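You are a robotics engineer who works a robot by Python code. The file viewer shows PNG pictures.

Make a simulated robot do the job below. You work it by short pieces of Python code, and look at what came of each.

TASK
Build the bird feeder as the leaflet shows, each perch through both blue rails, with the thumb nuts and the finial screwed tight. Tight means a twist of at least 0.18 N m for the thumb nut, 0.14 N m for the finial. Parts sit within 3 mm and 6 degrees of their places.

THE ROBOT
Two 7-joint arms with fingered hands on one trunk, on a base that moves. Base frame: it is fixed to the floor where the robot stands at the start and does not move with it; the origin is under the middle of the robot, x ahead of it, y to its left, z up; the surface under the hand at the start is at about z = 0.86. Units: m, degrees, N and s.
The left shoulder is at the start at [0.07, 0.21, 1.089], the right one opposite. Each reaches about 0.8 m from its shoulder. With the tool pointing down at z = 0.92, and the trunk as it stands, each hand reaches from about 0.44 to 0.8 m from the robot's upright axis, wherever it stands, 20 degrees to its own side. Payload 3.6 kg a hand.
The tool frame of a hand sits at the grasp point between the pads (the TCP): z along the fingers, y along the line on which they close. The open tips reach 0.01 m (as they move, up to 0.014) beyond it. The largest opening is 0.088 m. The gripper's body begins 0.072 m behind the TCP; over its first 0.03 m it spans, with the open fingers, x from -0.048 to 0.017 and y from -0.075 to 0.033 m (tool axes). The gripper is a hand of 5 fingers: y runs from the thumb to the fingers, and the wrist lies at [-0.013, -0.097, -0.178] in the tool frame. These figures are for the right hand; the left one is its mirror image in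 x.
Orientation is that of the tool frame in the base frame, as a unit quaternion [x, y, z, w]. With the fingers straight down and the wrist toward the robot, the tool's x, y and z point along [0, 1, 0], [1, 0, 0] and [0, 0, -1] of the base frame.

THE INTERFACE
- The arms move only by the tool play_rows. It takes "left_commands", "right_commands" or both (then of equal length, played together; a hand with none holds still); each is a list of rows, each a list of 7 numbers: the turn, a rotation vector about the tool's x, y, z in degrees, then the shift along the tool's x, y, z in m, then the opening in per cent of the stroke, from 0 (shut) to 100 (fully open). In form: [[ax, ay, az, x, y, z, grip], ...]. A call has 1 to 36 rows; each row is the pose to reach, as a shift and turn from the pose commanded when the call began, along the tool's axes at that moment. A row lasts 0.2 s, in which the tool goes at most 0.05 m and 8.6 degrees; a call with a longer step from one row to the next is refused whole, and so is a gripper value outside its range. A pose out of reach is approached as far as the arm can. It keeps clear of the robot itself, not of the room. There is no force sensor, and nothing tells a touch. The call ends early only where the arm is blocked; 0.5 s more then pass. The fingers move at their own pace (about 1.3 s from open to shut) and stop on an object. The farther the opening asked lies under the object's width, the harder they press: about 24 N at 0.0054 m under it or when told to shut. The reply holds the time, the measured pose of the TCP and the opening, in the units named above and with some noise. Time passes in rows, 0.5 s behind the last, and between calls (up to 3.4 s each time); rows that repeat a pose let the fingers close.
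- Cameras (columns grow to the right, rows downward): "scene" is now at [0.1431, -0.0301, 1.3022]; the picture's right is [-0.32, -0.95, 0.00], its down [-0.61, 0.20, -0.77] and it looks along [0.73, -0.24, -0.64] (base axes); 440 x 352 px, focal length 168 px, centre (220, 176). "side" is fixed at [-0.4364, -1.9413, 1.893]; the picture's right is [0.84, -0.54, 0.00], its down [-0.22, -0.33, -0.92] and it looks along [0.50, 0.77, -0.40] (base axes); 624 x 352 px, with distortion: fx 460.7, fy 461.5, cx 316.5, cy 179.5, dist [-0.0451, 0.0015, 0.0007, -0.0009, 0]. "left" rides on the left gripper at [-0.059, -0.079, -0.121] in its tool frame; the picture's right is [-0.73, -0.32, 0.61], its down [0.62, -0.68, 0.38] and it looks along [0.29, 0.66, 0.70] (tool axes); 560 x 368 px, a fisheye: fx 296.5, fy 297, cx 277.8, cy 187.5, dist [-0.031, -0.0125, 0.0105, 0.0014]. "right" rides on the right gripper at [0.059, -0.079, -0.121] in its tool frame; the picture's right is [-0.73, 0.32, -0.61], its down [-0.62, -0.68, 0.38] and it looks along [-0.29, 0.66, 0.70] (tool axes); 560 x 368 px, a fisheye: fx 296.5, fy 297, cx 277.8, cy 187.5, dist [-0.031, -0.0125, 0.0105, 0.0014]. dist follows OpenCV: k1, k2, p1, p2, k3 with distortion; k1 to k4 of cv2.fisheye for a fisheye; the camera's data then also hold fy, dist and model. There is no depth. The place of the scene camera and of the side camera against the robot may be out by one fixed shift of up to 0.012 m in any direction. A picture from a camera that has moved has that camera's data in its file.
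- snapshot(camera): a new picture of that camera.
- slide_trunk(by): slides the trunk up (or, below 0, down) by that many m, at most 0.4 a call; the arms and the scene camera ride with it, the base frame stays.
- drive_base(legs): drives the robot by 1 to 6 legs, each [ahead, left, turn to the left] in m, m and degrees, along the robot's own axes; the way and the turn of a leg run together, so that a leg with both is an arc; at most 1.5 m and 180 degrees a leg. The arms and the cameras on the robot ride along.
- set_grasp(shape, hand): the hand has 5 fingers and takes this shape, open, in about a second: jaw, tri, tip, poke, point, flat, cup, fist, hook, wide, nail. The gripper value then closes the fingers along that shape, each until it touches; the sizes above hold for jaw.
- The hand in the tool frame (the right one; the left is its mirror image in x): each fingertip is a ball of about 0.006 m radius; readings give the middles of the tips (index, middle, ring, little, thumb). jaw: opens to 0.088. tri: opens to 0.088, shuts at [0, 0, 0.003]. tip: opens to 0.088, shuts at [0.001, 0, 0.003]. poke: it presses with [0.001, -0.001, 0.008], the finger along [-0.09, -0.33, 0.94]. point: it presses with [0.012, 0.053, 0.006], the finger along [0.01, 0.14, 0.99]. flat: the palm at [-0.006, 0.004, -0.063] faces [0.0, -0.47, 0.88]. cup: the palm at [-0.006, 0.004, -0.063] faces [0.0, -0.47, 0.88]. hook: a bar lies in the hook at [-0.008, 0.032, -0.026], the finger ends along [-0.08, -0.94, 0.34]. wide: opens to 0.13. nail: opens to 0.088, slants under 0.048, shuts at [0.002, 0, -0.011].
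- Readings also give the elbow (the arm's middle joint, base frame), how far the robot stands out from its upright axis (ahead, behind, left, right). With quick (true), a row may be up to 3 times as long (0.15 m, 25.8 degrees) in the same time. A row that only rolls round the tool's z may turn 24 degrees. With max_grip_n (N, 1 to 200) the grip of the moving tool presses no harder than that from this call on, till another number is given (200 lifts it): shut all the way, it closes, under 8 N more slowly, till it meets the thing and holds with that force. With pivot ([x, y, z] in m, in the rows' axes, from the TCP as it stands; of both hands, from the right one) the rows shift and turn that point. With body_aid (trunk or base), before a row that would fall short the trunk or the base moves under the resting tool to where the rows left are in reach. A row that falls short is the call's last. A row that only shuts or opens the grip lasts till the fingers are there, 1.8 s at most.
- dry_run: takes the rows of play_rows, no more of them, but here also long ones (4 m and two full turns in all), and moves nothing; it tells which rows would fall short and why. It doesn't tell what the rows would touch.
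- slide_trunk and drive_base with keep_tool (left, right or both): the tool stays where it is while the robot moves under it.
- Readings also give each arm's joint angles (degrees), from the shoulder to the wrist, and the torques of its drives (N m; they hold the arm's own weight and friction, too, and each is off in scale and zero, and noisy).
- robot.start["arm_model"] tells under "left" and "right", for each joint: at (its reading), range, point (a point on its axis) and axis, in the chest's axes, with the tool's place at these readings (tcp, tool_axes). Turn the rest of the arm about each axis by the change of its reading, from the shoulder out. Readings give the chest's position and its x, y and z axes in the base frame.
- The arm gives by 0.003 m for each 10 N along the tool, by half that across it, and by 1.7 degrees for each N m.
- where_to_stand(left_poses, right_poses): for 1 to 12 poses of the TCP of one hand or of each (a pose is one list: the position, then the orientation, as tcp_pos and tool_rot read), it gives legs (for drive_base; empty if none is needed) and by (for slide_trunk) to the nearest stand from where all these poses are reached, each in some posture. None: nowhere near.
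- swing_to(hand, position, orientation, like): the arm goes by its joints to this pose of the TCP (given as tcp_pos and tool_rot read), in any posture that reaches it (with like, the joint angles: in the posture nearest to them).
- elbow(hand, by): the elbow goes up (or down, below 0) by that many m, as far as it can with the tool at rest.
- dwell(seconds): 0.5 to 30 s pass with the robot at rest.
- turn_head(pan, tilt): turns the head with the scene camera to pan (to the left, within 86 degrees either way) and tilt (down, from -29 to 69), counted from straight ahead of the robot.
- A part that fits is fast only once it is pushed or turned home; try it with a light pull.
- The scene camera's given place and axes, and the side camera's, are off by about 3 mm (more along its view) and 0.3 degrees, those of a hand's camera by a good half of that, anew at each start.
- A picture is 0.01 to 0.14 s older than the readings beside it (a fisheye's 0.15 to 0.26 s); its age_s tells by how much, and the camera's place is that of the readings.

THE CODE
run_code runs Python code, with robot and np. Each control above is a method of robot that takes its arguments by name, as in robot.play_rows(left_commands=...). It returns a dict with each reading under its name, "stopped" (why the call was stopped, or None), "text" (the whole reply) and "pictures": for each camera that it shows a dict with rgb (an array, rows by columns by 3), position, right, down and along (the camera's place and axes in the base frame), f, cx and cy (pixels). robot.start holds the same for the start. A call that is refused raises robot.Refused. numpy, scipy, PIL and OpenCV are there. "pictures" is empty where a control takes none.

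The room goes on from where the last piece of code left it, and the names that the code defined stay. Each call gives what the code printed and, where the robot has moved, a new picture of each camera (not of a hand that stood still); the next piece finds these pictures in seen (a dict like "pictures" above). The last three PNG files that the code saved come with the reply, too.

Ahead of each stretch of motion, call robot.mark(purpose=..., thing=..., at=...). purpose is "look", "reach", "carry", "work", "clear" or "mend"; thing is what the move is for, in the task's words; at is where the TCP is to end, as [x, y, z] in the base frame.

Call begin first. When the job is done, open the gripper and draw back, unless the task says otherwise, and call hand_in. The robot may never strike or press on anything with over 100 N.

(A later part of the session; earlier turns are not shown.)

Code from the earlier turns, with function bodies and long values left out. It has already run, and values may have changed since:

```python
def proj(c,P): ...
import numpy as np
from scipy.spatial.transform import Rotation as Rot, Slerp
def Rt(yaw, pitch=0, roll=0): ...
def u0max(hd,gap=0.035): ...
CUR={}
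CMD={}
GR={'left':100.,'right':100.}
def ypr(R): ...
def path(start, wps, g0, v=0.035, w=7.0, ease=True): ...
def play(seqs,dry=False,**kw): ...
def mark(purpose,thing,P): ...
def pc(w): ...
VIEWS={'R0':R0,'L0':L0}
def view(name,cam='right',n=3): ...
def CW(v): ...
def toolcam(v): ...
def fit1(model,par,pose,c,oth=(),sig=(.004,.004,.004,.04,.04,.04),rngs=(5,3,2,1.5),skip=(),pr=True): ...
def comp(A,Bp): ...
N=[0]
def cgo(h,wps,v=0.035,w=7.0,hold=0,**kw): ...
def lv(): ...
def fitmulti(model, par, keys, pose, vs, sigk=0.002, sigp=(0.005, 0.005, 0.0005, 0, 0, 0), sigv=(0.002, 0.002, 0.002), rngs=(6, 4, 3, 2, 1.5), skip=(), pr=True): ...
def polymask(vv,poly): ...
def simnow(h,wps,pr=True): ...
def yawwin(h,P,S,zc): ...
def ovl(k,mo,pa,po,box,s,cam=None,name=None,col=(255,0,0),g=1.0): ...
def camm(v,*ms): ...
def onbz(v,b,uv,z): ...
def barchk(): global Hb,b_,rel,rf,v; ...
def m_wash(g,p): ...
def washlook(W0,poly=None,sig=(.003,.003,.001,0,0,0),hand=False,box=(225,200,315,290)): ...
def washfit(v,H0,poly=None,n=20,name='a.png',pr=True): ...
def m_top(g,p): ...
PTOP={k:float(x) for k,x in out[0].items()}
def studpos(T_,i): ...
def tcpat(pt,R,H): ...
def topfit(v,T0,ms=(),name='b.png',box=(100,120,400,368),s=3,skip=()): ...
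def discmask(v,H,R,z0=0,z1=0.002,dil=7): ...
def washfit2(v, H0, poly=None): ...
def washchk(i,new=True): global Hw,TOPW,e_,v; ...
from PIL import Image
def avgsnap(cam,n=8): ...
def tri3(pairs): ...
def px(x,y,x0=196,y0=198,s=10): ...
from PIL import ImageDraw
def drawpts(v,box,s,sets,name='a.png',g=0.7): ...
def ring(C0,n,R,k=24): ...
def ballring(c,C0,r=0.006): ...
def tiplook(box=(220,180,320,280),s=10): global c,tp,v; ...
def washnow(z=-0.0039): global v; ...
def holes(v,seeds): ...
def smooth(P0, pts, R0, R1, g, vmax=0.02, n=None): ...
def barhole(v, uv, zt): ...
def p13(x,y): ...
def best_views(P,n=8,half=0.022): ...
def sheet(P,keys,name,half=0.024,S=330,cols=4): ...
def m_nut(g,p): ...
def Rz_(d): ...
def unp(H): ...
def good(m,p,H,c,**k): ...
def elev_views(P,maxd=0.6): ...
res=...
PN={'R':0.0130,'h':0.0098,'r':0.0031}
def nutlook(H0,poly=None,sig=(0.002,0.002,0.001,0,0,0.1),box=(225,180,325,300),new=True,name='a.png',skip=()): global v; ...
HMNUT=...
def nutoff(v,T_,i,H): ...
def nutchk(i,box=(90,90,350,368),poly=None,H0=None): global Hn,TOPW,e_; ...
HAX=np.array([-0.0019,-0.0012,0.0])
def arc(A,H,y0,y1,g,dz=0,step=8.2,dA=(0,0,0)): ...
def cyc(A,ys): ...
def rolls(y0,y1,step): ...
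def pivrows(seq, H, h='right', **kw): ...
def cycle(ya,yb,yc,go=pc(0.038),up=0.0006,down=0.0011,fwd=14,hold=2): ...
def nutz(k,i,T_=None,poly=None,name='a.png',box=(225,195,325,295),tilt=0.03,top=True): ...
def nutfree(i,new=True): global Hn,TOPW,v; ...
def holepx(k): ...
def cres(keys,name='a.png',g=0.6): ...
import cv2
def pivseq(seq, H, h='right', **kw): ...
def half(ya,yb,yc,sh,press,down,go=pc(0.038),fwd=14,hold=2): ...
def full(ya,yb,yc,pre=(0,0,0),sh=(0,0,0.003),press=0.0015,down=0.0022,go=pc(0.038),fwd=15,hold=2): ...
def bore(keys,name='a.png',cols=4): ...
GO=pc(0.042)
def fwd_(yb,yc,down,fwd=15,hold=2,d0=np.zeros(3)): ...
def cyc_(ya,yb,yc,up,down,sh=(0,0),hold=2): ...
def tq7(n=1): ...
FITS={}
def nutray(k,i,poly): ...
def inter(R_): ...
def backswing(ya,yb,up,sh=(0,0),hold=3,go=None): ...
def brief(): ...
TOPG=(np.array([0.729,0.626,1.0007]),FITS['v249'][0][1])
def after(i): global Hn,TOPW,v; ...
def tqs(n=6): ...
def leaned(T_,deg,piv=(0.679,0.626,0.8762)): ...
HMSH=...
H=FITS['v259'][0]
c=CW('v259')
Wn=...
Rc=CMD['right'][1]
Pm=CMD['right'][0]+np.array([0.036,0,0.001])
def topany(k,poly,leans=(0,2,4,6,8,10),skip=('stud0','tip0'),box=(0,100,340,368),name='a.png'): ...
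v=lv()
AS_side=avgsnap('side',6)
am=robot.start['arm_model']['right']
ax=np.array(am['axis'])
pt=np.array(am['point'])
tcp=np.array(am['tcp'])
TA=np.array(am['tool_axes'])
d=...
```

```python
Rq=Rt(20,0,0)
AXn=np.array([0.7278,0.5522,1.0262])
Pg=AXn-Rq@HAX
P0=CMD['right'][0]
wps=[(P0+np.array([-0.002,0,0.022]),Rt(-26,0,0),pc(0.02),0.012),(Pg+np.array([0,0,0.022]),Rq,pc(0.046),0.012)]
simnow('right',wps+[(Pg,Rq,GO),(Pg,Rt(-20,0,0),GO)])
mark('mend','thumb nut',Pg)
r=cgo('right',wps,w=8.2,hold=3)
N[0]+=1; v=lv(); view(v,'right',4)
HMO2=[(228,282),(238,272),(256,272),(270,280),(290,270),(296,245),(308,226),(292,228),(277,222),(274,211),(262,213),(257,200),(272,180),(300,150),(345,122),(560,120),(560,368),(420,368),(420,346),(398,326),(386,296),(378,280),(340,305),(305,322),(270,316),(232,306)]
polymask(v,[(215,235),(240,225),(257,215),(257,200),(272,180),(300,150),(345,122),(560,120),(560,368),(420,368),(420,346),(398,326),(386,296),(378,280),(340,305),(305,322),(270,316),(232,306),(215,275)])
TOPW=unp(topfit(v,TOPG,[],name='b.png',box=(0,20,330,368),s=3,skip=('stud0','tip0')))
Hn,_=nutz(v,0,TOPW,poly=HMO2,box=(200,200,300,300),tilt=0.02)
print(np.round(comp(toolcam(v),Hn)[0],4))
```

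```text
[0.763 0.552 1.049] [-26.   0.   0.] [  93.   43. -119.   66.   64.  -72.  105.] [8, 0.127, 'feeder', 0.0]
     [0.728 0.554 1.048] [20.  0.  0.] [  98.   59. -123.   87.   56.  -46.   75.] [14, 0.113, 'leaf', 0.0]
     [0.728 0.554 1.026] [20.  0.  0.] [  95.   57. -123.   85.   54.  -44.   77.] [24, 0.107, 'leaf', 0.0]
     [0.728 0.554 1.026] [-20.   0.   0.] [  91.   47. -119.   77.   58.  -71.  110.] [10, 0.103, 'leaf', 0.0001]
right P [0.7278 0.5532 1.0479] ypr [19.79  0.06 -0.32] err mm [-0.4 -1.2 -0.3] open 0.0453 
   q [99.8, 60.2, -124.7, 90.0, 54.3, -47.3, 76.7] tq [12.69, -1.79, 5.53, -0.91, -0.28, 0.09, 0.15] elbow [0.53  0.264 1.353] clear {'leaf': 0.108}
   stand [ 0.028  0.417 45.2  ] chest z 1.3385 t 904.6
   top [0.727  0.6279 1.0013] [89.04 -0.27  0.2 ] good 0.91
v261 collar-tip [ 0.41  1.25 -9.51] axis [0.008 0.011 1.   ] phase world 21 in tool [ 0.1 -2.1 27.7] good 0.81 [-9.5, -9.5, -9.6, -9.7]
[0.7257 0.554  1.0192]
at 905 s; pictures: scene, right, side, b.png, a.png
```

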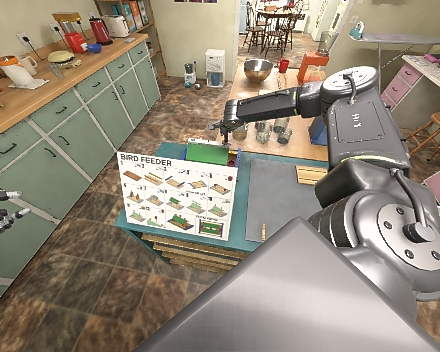

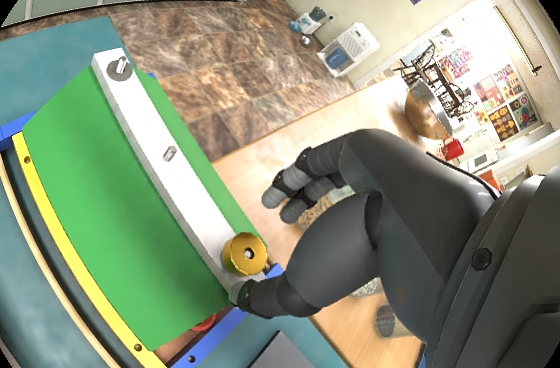

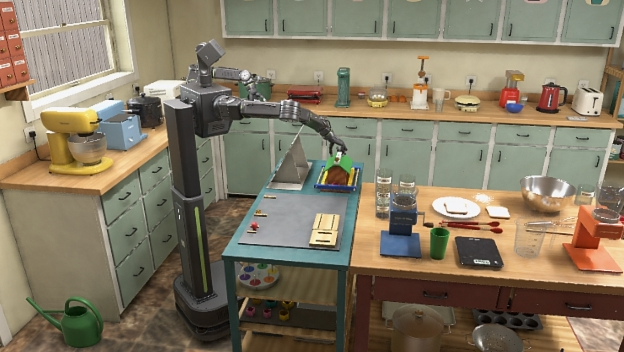

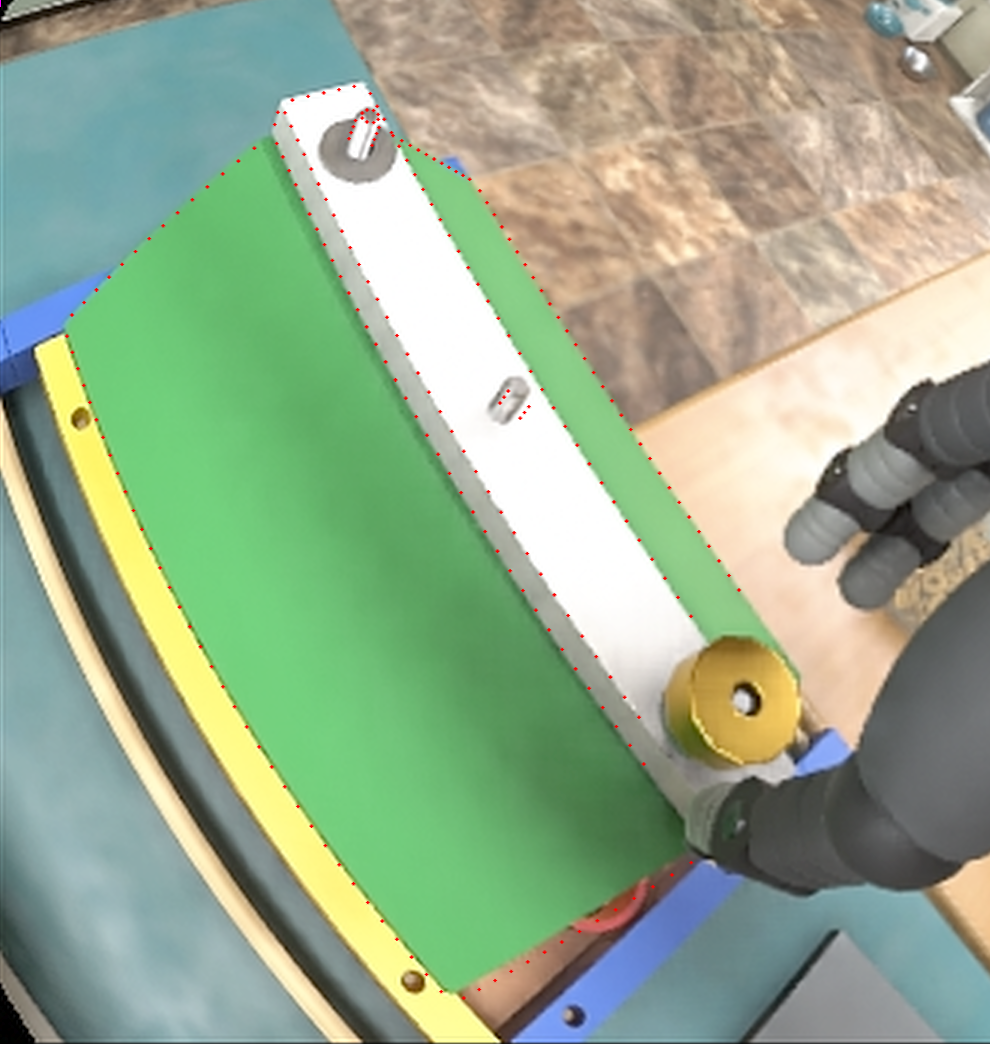

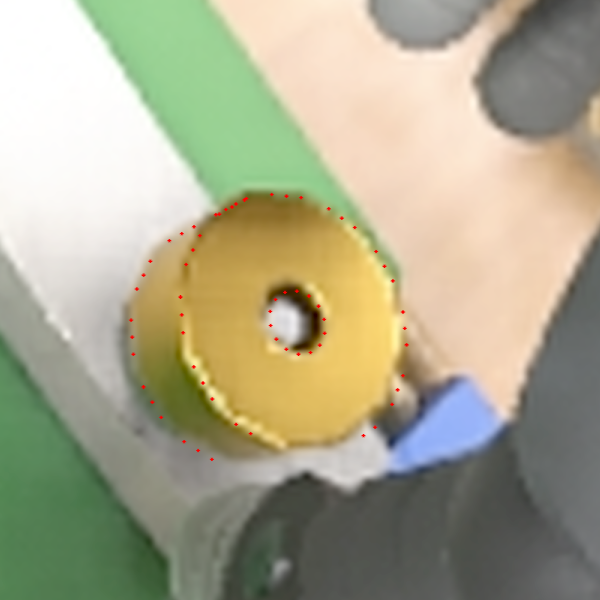

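```python
Pg=CMD['right'][0]+Rq@np.array([0.0025,-0.0008,0.0196])
mark('work','thumb nut',Pg)
s=path(CMD['right'],[(Pg,Rq,pc(0.042),0.007)],GR['right']); s+=[s[-1]]
r=play({'right':s+[(Pg,Rq,0)]*3},max_grip_n=200)
def grip_state(i,poly=None,name='a.png'):
    global v,TOPW,Hn
    N[0]+=1; v=lv(); view(v,'right',4); polymask(v,HMNUT)
    TOPW=unp(topfit(v,TOPG,[],name='b.png',box=(0,20,330,368),s=2,skip=('stud%d'%i,'tip%d'%i)))
    Hn,_=nutz(v,i,TOPW,name=name); print('   tips',np.round(VIEWS[v]['tips'][[0,1,4]]*1000,1).tolist(),'tq7',tq7())
grip_state(0)
```

```text
right P [0.727  0.5556 1.0265] ypr [20.36  0.06 -0.32] err mm [ 0.3 -0.8 -2.1] open 0.0096 
   q [96.7, 59.0, -124.5, 88.2, 52.5, -45.2, 78.3] tq [11.46, -0.84, 4.64, -1.03, 0.01, -0.08, 0.01] elbow [0.53  0.274 1.346] clear {'leaf': 0.103, 'feeder': 0.117}
   stand [ 0.028  0.417 45.2  ] chest z 1.3386 t 908.2
   top [0.7255 0.6214 1.007 ] [86.33 -0.61 -0.08] good 0.71
v262 collar-tip [ 0.03  0.45 -5.7 ] axis [-0.011 -0.005  1.   ] phase world 23 in tool [ -7.3 -10.9  -2.3] good 0.60 [-5.7, -6.8, -7.1, -7.0]
   tips [[5.3, 6.3, 1.8], [-8.5, 6.4, 0.2], [1.5, 2.1, -3.1]] tq7 0.01
at 908 s; pictures: scene, right, side, b.png, a.png
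```

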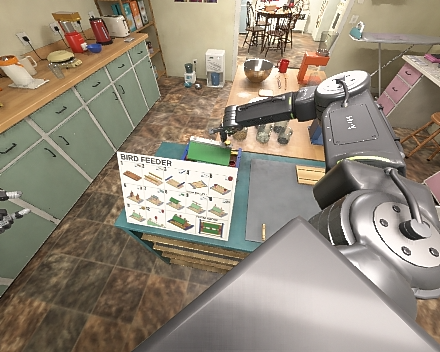

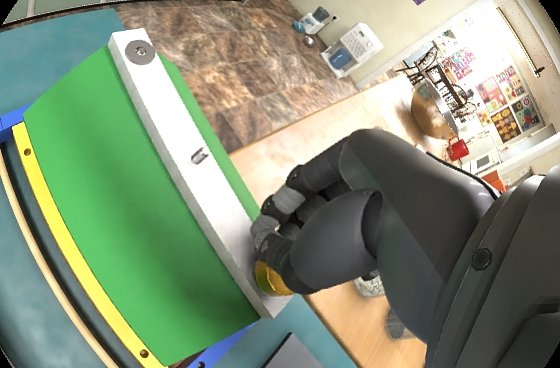

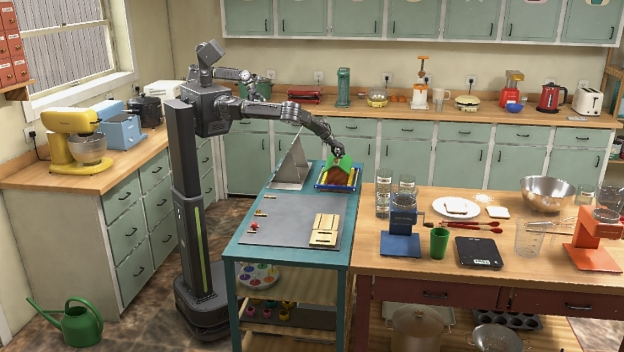

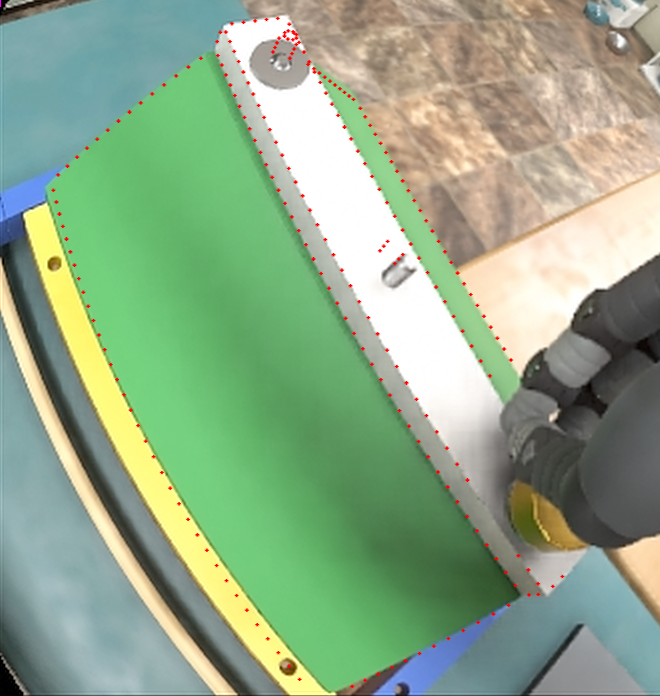

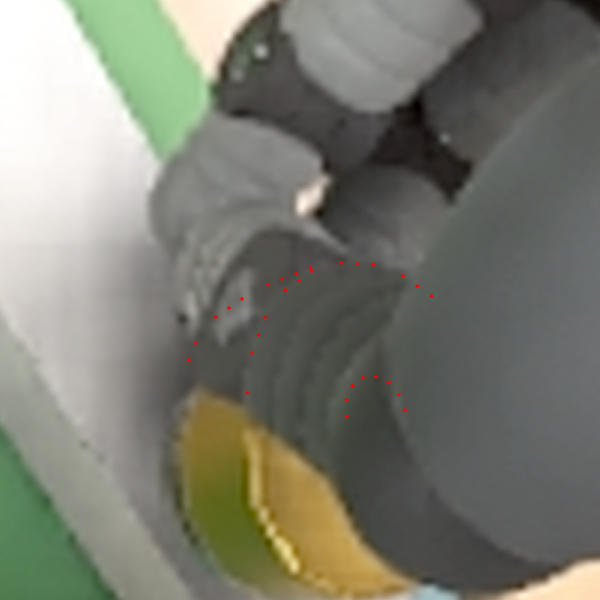

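```python
k='v262'
polymask(k,[(248,226),(256,205),(272,180),(300,150),(345,122),(560,120),(560,368),(420,368),(378,282),(330,298),(300,300),(270,298),(252,285),(252,255)])
best=None
for du in (0,3,6):
  for dv in (2,4,6):
    T0=leaned(TOPG,du); Rx=Rot.from_euler('x',dv,degrees=True).as_matrix(); piv=np.array([0.728,0.551,0.876]); T0=(piv+Rx@(T0[0]-piv),Rx@T0[1])
    H=unp(fit1(m_top,PTOP,T0,CW(k),sig=(0.005,0.005,0.005,0.04,0.04,0.04),rngs=(10,6,3,2,1.5),skip=('stud0','tip0','stud1','tip1'),pr=False)); g=good(m_top,PTOP,H,CW(k),skip=('stud0','tip0','stud1','tip1'))
    if best is None or g>best[0]: best=(g,H)
g,H=best; print(round(g,2),np.round(H[0],4),'up',np.round(H[1][:,2],3),'x',np.round(H[1][:,0],3),'stud0',np.round(studpos(H,0),4),'stud1 (if it rode along)',np.round(studpos(H,1),4))
ovl(k,m_top,PTOP,H,(0,20,330,368),3,name='a.png',g=0.8)
Pt,Rt_=toolcam(k); print('tips',np.round([Pt+Rt_@t for t in VIEWS[k]['tips'][[0,1,4]]],4).tolist())
Image.fromarray(VIEWS[k]['rgb']).crop((110,25,175,85)).resize((975,900),Image.BICUBIC).save('b.png')
AS_side=avgsnap('side',6)
Image.fromarray(AS_side['rgb']).crop((305,140,375,205)).resize((980,910),Image.BICUBIC).save('c.png')
```

```text
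0.86 [0.7261 0.617  1.0053] up [-0.005 -0.082  0.997] x [0.022 0.996 0.082] stud0 [0.7237 0.5402 1.0228] stud1 (if it rode along) [0.7279 0.6904 1.0352]
tips [[0.7318, 0.5643, 1.0241], [0.7367, 0.5514, 1.0257], [0.7292, 0.5593, 1.029]]
at 908 s; pictures: a.png, b.png, c.png
```

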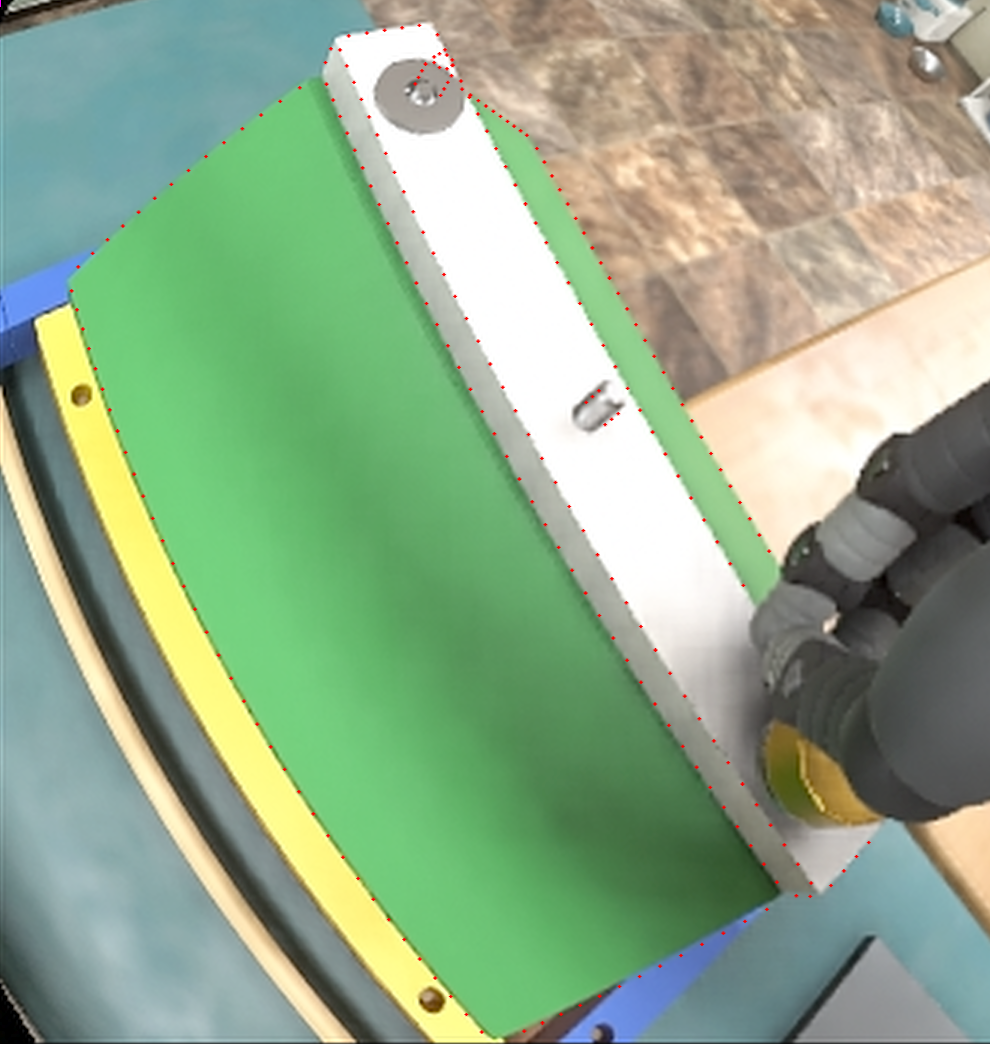

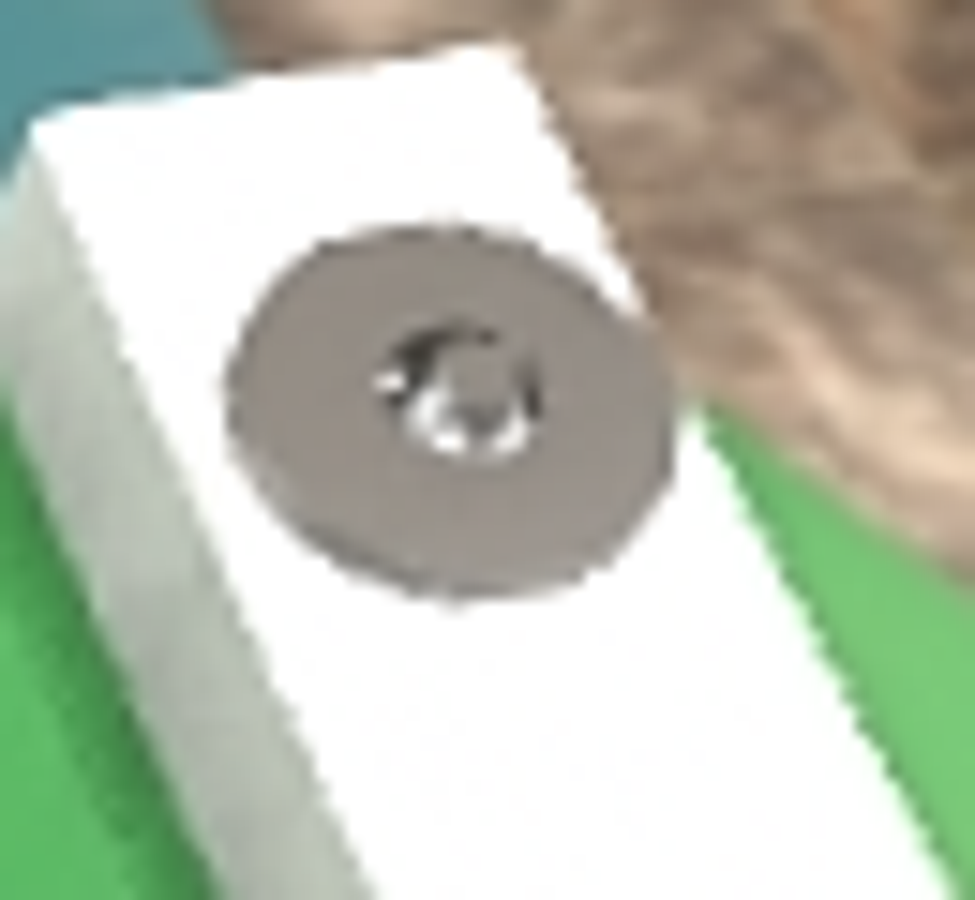

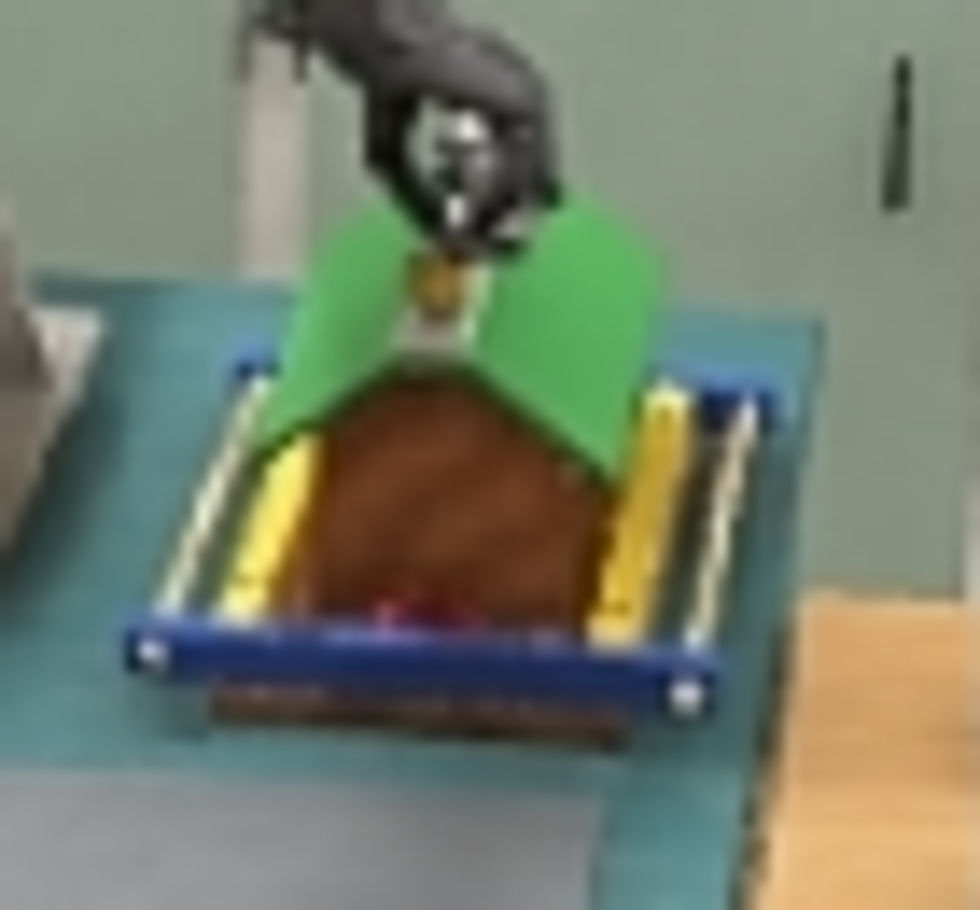

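```python
P0=CMD['right'][0]; Pm=P0+np.array([0.006,0.016,0.004])
mark('mend','gables and roof',Pm)
r=cgo('right',[(Pm,Rq,0,0.002)],hold=4)
N[0]+=1; v=lv(); view(v,'right',4)
def topv(k,poly,skip=('stud0','tip0','stud1','tip1'),box=(0,20,330,368),name='a.png',dus=(0,3),dvs=(0,2,4)):
    polymask(k,poly); best=None
    for du in dus:
        for dv in dvs:
            T0=leaned(TOPG,du); Rx=Rot.from_euler('x',dv,degrees=True).as_matrix(); piv=np.array([0.728,0.551,0.876]); T0=(piv+Rx@(T0[0]-piv),Rx@T0[1])
            H=unp(fit1(m_top,PTOP,T0,CW(k),sig=(0.005,0.005,0.005,0.04,0.04,0.04),rngs=(10,6,3,2,1.5),skip=skip,pr=False)); g=good(m_top,PTOP,H,CW(k),skip=skip)
            if best is None or g>best[0]: best=(g,H)
    g,H=best; print(k,round(g,2),np.round(H[0],4),'up',np.round(H[1][:,2],3),'x',np.round(H[1][:,0],3),'stud0',np.round(studpos(H,0),4),'stud1',np.round(studpos(H,1),4))
    ovl(k,m_top,PTOP,H,box,3,name=name,g=0.8); return H
HMX=[(248,226),(256,205),(272,180),(300,150),(345,122),(560,120),(560,368),(420,368),(378,282),(330,305),(300,315),(270,315),(248,295),(248,255)]
Hc=topv(v,HMX); print(np.round(VIEWS[v]['tips'][[0,1,4]]*1000,1).tolist())
```

```text
right P [0.7313 0.5723 1.0315] ypr [20.11 -0.01 -0.41] err mm [-1.4 -0.2 -1.1] open 0.0 
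   q [96.1, 56.1, -123.4, 85.0, 54.7, -45.4, 77.1] tq [13.63, -1.57, 5.03, -1.35, -0.34, 0.09, 0.06] elbow [0.534 0.289 1.342] clear {'leaf': 0.109}
   stand [ 0.028  0.417 45.2  ] chest z 1.3383 t 911.3
v263 0.9 [0.7251 0.6254 0.9998] up [ 0.004 -0.007  1.   ] x [0.031 0.999 0.007] stud0 [0.7223 0.5501 1.0231] stud1 [0.7278 0.7008 1.0241]
[[7.5, -1.2, 2.4], [-7.6, 2.3, 1.5], [0.3, 4.6, -1.3]]
at 911 s; pictures: scene, right, side, a.png
```

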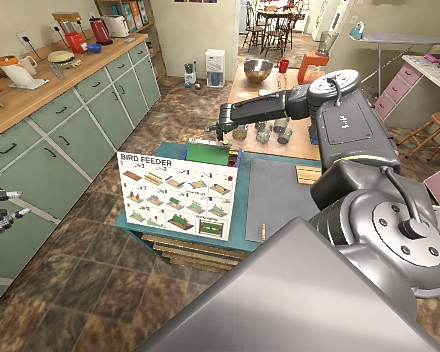

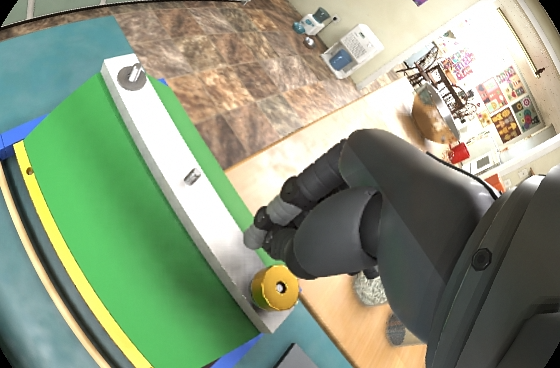

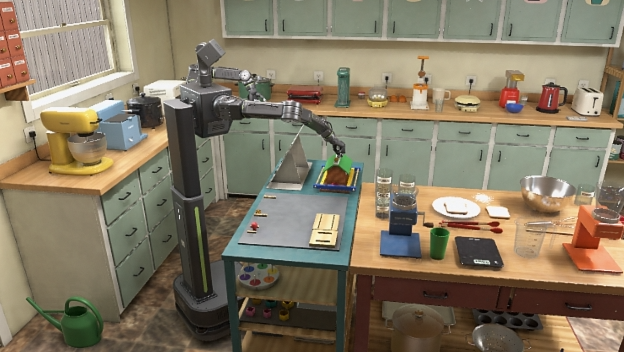

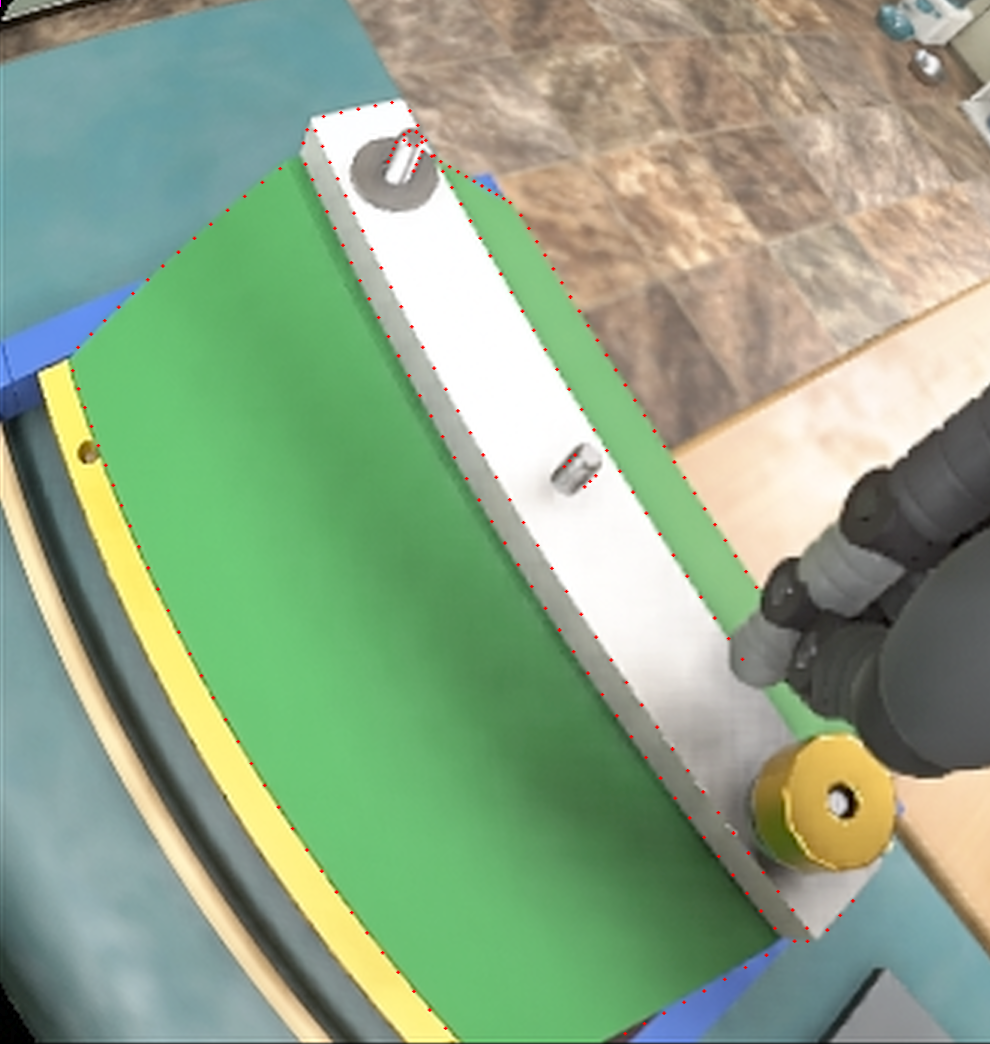

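```python
TOPG=(np.array([0.7262,0.6258,1.0005]),Rz_(-0.7)@TOPG[1])
ks=['b1b','v106','b1a','v105']
for k in ks: VIEWS[k]['mask']=np.ones((368,560),np.uint8)
best=None
for ph in (0,10,20):
    res=fitmulti(m_nut,PN,[],(np.array([0.389,0.166,0.872]),Rz_(ph)),ks,sigp=(0.005,0.005,0.0003,0,0,0.2),sigv=(0.0015,0.0015,0.0007),pr=False)
    gs=[good(m_nut,PN,it[2],CW(k)) for k,it in zip(ks,res[-1])]
    print(ph,np.round(res[1][0],4),round(np.degrees(np.arctan2(res[1][1][1,0],res[1][1][0,0]))%30,1),np.round(gs,2))
    if best is None or np.mean(gs)>best[0]: best=(np.mean(gs),res)
res=best[1]; NNp=res[1]
for k,it in zip(ks,res[-1]): print(k,np.round(it[2][0],4))
# plan view of the place
def planview(k,c0,half=0.05,z=0.876,S=900,name='a.png'):
    c=CW(k); g=np.linspace(half,-half,S); U,V=np.meshgrid(g+c0[0],g+c0[1],indexing='ij')
    X=np.c_[U.ravel(),V.ravel(),np.full(S*S,z)]; uv=np.array(proj(c,X)).reshape(S,S,2).astype(np.float32)
    o=cv2.remap(VIEWS[k]['rgb'],uv[...,0],uv[...,1],cv2.INTER_CUBIC); I=Image.fromarray(o); d=ImageDraw.Draw(I)
    for a in np.arange(-half,half+1e-9,0.01):
        p=(half-a)/(2*half)*S; d.line([(p,0),(p,S)],fill=(0,0,255)); d.line([(0,p),(S,p)],fill=(0,0,255)); d.text((p+2,2),'%.3f'%(c0[1]+a),fill=(255,0,0)); d.text((2,p+2),'%.3f'%(c0[0]+a),fill=(255,0,0))
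    I.save(name)
planview('v106',(0.40,0.16)); planview('v105',(0.40,0.16),name='b.png')
```

```text
Traceback (most recent call last):
  File "code510", line 7, in <module>
    gs=[good(m_nut,PN,it[2],CW(k)) for k,it in zip(ks,res[-1])]
        ~~~~^^^^^^^^^^^^^^^^^^^^^^
  File "code467", line 17, in good
    g=goodness(m,p,H,c,**k); return g[0] if isinstance(g,tuple) else g
cv2.error: OpenCV(4.12.0) /io/opencv/modules/imgproc/src/imgwarp.cpp:1703: error: (-215:Assertion failed) !_map1.empty() in function 'remap'
at 911 s; pictures: none, as the robot has not moved
```

```python
def planview(k,c0,half=0.05,z=0.876,S=900,name='a.png'):
    c=CW(k); g=np.linspace(half,-half,S); U,V=np.meshgrid(g+c0[0],g+c0[1],indexing='ij')
    X=np.c_[U.ravel(),V.ravel(),np.full(S*S,z)]; uv=np.array(proj(c,X)).reshape(S,S,2).astype(np.float32)
    o=cv2.remap(VIEWS[k]['rgb'],np.ascontiguousarray(uv[...,0]),np.ascontiguousarray(uv[...,1]),cv2.INTER_CUBIC); I=Image.fromarray(o); d=ImageDraw.Draw(I)
    for a in np.arange(-half,half+1e-9,0.01):
        p=(half-a)/(2*half)*S; d.line([(p,0),(p,S)],fill=(0,0,255)); d.line([(0,p),(S,p)],fill=(0,0,255)); d.text((p+2,2),'%.3f'%(c0[1]+a),fill=(255,0,0)); d.text((2,p+2),'%.3f'%(c0[0]+a),fill=(255,0,0))
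    I.save(name)
for k in ['v105','v106']:
    best=None
    for ph in (0,10,20):
        try:
            H=unp(fit1(m_nut,PN,(np.array([0.389,0.166,0.872]),Rz_(ph)),CW(k),sig=(0.004,0.004,0.0003,0,0,0.2),rngs=(8,5,3,2,1.5),pr=False)); g=good(m_nut,PN,H,CW(k))
            if best is None or g>best[0]: best=(g,H)
        except Exception as e: print(k,'err',str(e)[:60])
    if best: print(k,round(best[0],2),np.round(best[1][0],4),round(np.degrees(np.arctan2(best[1][1][1,0],best[1][1][0,0]))%30,1)); NNp=best[1]
planview('v106',(0.40,0.16)); planview('v105',(0.40,0.16),name='b.png')
```

```text
v105 err OpenCV(4.12.0) /io/opencv/modules/imgproc/src/imgwarp.cpp:17
v105 err OpenCV(4.12.0) /io/opencv/modules/imgproc/src/imgwarp.cpp:17
v105 err OpenCV(4.12.0) /io/opencv/modules/imgproc/src/imgwarp.cpp:17
v106 err OpenCV(4.12.0) /io/opencv/modules/imgproc/src/imgwarp.cpp:17
v106 err OpenCV(4.12.0) /io/opencv/modules/imgproc/src/imgwarp.cpp:17
v106 err OpenCV(4.12.0) /io/opencv/modules/imgproc/src/imgwarp.cpp:17
at 911 s; pictures: a.png, b.png
```

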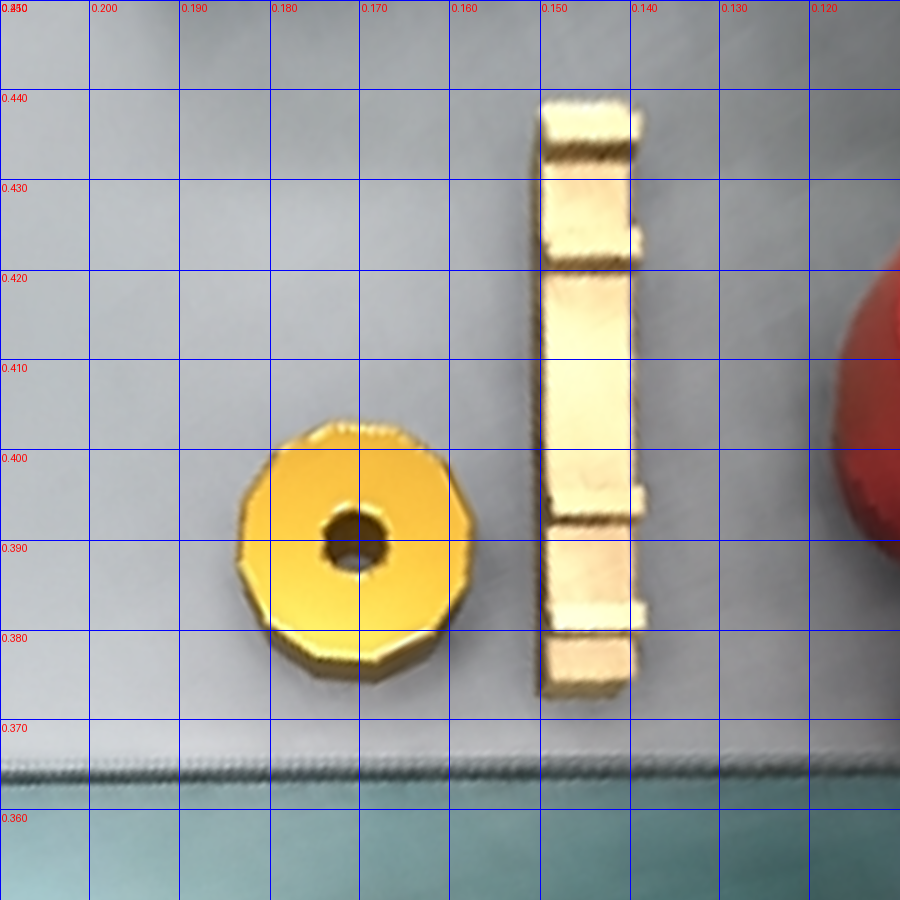

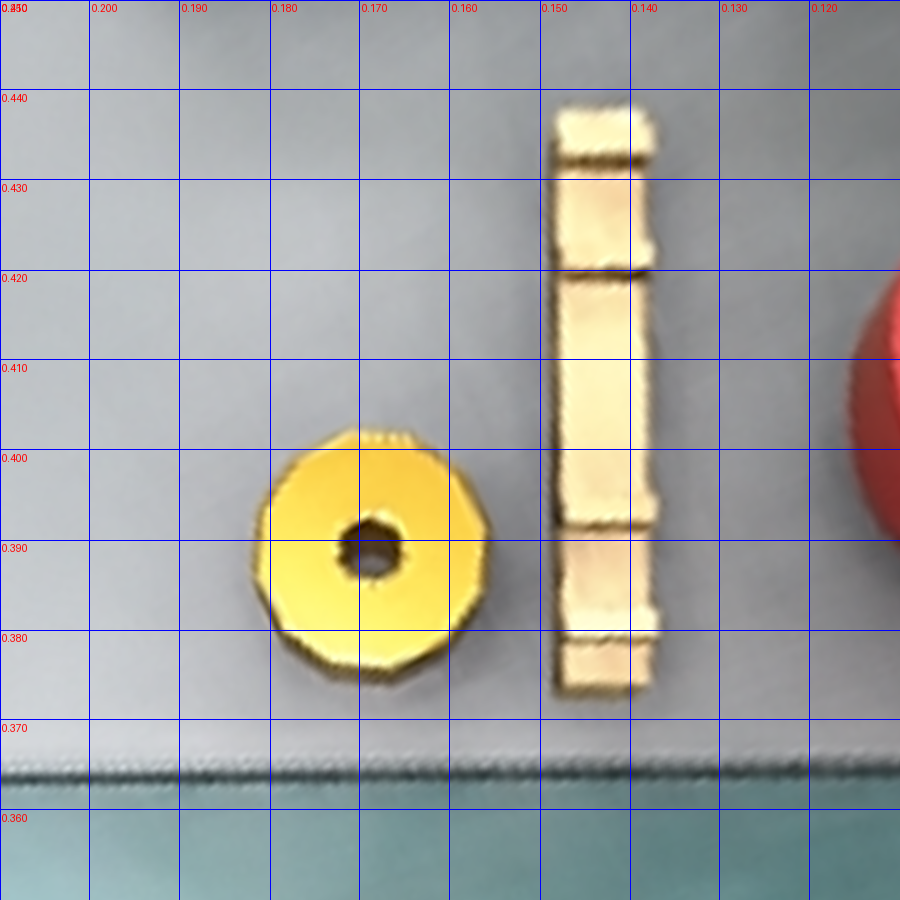

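```python
for k in ['b1b','v106','b1a','v105']: VIEWS[k]['mask']=VIEWS[k].get('mask_old')
NN=np.array([0.3885,0.171,0.872])
for yw in (25,35):
    print('yaw',yw)
    simnow('right',[((0.72,0.55,1.06),Rt(20,0,0),0),((0.62,0.38,1.03),Rt(22,0,0),0),((0.50,0.25,0.97),Rt(yw,0,0),0),((0.42,0.19,0.93),Rt(yw,0,0),0),(NN+np.array([0,0,0.035]),Rt(yw,0,0),0),(NN+np.array([0,0,0.008]),Rt(yw,0,0),0)])
print(u0max(45),u0max(30),u0max(60)) if 'u0max' in globals() else None
for S_ in [(0.028,0.50,45),(0.028,0.55,45),(0.028,0.58,45),(0.033,0.58,30),(0.035,0.50,60)]:
    print(S_,[yawwin('right',np.array(P),np.array(S_),1.34) for P in [(0.728,0.701,1.026),(0.727,0.626,1.04),(0.724,0.551,1.026)]])
```

```text
yaw 25
     [0.72 0.55 1.06] [20.  0.  0.] [ 100.   61. -123.   91.   56.  -49.   75.] [24, 0.11, 'leaf', 0.0]
     [0.62 0.38 1.03] [22.  0.  0.] [ 103.  100. -128.  123.   37.  -50.   69.] [19, 0.036, 'leaf', 0.0]
     [0.5  0.25 0.97] [25.  0.  0.] [  91.  132. -136.  132.   18.  -31.   58.] [11, 0.065, 'leaf', 0.0]
     [0.42 0.19 0.93] [25.  0.  0.] [  88.  146. -146.  128.    5.  -16.   57.] [1, 0.153, 'table', 0.0058]
     [0.388 0.171 0.907] [25.  0.  0.] [  84.  146. -146.  125.    6.  -10.   56.] [1, 0.15, 'table', 0.0364]
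     [0.388 0.171 0.88 ] [25.  0.  0.] [  88.  146. -146.  122.   31.  -11.   31.] [1, 0.137, 'table', 0.0578]
yaw 35
     [0.72 0.55 1.06] [20.  0.  0.] [ 100.   61. -123.   91.   56.  -49.   75.] [24, 0.11, 'leaf', 0.0]
     [0.62 0.38 1.03] [22.  0.  0.] [ 103.  100. -128.  123.   37.  -50.   69.] [19, 0.036, 'leaf', 0.0]
     [0.5  0.25 0.97] [35.  0.  0.] [  86.  129. -133.  129.   27.  -22.   46.] [14, 0.068, 'leaf', 0.0]
     [0.42 0.19 0.93] [35.  0.  0.] [  86.  144. -146.  126.   16.   -9.   40.] [1, 0.149, 'table', 0.0]
     [0.388 0.171 0.907] [35.  0.  0.] [  85.  146. -146.  123.   52.   -5.    2.] [1, 0.144, 'table', 0.0275]
     [0.388 0.171 0.88 ] [35.  0.  0.] [  89.  146. -146.  119.   73.   -9.  -20.] [1, 0.132, 'table', 0.0491]
0.027616702985564956 0.0330865704891008 0.03491669750802301
(0.028, 0.5, 45) [(np.float64(156.0), np.float64(-49.137989478265766), np.float64(106.86201052173423), array([ 47.86169297,  38.83286984, -42.84645502,  74.48248247,  24.48808614, -74.90164347,  56.72340547]), array([  89.51890518,   18.62664029, -134.1252095 ,   39.46309345,   90.53898891,  -78.        ,  118.55512233]), array([ 68.82880041,  28.73718512, -42.31080586,  17.1107237 ,  86.94170187, -77.11347492, -85.46395449])), (np.float64(174.0), np.float64(-55.81597834396278), np.float64(118.18402165603722), array([ 65.58191059,  59.21067581, -77.88742928,  87.19020587,  41.48679691, -69.57640774,  78.27202212]), array([  99.19130789,   31.25395571, -139.87569692,   60.84233884,   90.07927361,  -77.98655513,  129.89213989]), array([ 75.38110716,  44.61358405, -87.76296744,  31.04817208, 129.45917052, -78.        , -95.5842456 ])), (np.float64(186.0), np.float64(-63.238299209819715), np.float64(122.76170079018029), array([ 72.39298015,  69.63369546, -92.53324304,  94.36658301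,  42.8957438 , -66.11064246,  89.03974488]), array([ 101.67629155,   41.75743367, -141.90948465,   70.97778533,   86.73236137,  -77.96964088,  137.25162851]), array([  78.03533243,   54.12599196, -102.86102839,   37.96217057,  141.58620832,  -78.        , -105.97982739]))]
(0.028, 0.55, 45) [(np.float64(174.0), np.float64(-59.5272515185781), np.float64(114.4727484814219), array([ 57.31544144,  53.21336799, -66.07042076,  82.43104477,  36.54223198, -70.60041793,  72.40899613]), array([  94.53286087,   23.40572182, -142.77025483,   48.32097047,   98.27010257,  -78.        ,  127.94893965]), array([ 70.78462527,  38.84392432, -72.26817133,  24.8108733 , 116.57260242, -78.        , -92.53186187])), (np.float64(180.0), np.float64(-60.74649475286519), np.float64(119.25350524713481), array([ 65.04263002,  66.4906649 , -79.55053255,  92.58108678,  42.00630066, -69.73877106,  82.81498313]), array([ 102.72139956,   38.046019  , -142.6929935 ,   68.3844675 ,   89.0969672 ,  -77.97413987,  134.47205956]), array([ 74.80607266,  53.20692367, -89.25122107,  39.1833652 , 131.10612809, -78.        , -97.59825084])), (np.float64(186.0), np.float64(-62.64660656001441), np.float64(123.35339343998558), array([  82.37261989,   75.64094117, -106.04756053,   97.66712319,   44.13674186,  -64.26452763,   94.29070962]), array([ 104.38743657,   50.98220402, -142.04590833,   78.68518347,   79.98036158,  -77.95453443,  137.36689099]), array([  82.83314145,   59.37391793, -115.34779501,   40.91834197,  149.67484901,  -78.        , -112.11284621]))]
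(0.028, 0.58, 45) [(np.float64(180.0), np.float64(-62.33561508014481), np.float64(117.6643849198552), array([ 64.18641925,  59.17779282, -78.37131221,  86.33634772,  40.55535505, -68.02367236,  79.42013005]), array([  96.86715875,   28.32318473, -143.02149172,   55.01504347,   96.41824368,  -78.        ,  131.90446102]), array([ 72.97827988,  43.81042038, -84.75401056,  28.76780194, 127.83404792, -78.        , -97.00303823])), (np.float64(186.0), np.float64(-63.85927956856858), np.float64(122.14072043143142), array([  82.88352607,   70.43243527, -103.46138063,   95.12986421,   45.9576987 ,  -65.17075965,   90.18952085]), array([ 104.44484532,   42.20010172, -144.        ,   71.76557898,   88.18237936,  -78.        ,  136.53310641]), array([  81.86282565,   55.27282001, -108.00532817,   39.33263168,  144.42196605,  -78.        , -105.56878195])), (np.float64(186.0), np.float64(-65.99952682424797), np.float64(120.00047317575203), array([ 73.52555736,  79.71722148, -96.29836017,  99.0142062 ,  43.07582238, -65.64355517,  93.99341566]), array([ 106.16593327,   54.64855964, -144.        ,   80.22020979,   79.66869005,  -78.        ,  138.35060207]), array([  77.4140686 ,   65.18733158, -103.44946675,   44.38930545,  142.11897947,  -78.        , -108.87962371]))]
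(0.033, 0.58, 30) [(np.float64(150.0), np.float64(-53.160593557687534), np.float64(96.83940644231247), array([ 55.09574063,  30.0211382 , -54.10705177,  71.42519596,  26.24332404, -73.04904302,  57.04910897]), array([  87.31707538,    5.25311064, -134.18955222,   32.21958735,   91.6443365 ,  -78.        ,  114.47605685]), array([ 69.46186004,  20.34412695, -49.94214504,  21.4625295 ,  89.60755218, -72.86485704, -78.15301389])), (np.float64(174.0), np.float64(-65.9472208722855), np.float64(108.0527791277145), array([ 59.50020113,  45.03118681, -65.60967243,  83.09664186,  34.89638555, -73.88287573,  68.77842146]), array([  96.59058608,   14.64383967, -144.        ,   49.36262858,  100.42772357,  -78.        ,  127.33285287]), array([ 74.71703584,  31.86860563, -79.34070491,  26.69609977, 119.64379593, -78.        , -91.23704473])), (np.float64(186.0), np.float64(-73.35540860223537), np.float64(112.64459139776463), array([  87.85995275,   55.37345696, -112.34263039,   89.15692867,   47.96266465,  -60.07583901,   90.90382079]), array([  98.05790196,   25.7742156 , -142.56612215,   59.48280975,   95.30641194,  -78.        ,  134.56473325]), array([  80.02676243,   39.2371907 , -108.83038006,   28.95176228,  146.51671417,  -78.        , -105.07520442]))]
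(0.035, 0.5, 60) [(np.float64(180.0), np.float64(-52.735473788076554), np.float64(127.26452621192345), array([ 72.81029531,  71.96866337, -93.20695617,  90.04925926,  44.88510761, -63.82380147,  87.79686943]), array([  99.98480932,   44.70207166, -141.19178083,   65.10418382,   87.43661501,  -77.96936475,  133.63222869]), array([  73.21178948,   56.27378336,  -93.10834586,   32.38018178,  137.53504719,  -78.        , -102.09957299])), (np.float64(174.0), np.float64(-42.272708003554015), np.float64(131.72729199644598), array([  85.69913298,   83.23744655, -107.87469854,   99.70797924,   45.39496525,  -65.59004774,   93.93451421]), array([ 110.74471363,   63.36573993, -143.52387045,   87.00695095,   70.05606408,  -77.91581733,  130.89508042]), array([  82.68504563,   68.63784867, -110.57178478,   45.32787614,  145.59387   ,  -78.        , -108.94178124])), (np.float64(168.0), np.float64(-32.57910739736117), np.float64(135.42089260263884), array([  98.26179114,   92.99806851, -123.42765195,  104.49939269,   42.25380968,  -66.13502664,   98.82883583]), array([ 111.53855375,   83.67420992, -139.12685265,   99.22705458,   51.93654939,  -78.        ,  120.27047845]), array([  96.92141652,   73.39280891, -139.76796206,   48.45349868,  158.48688204,  -78.        , -123.00040401]))]
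at 911 s; pictures: none, as the robot has not moved
```

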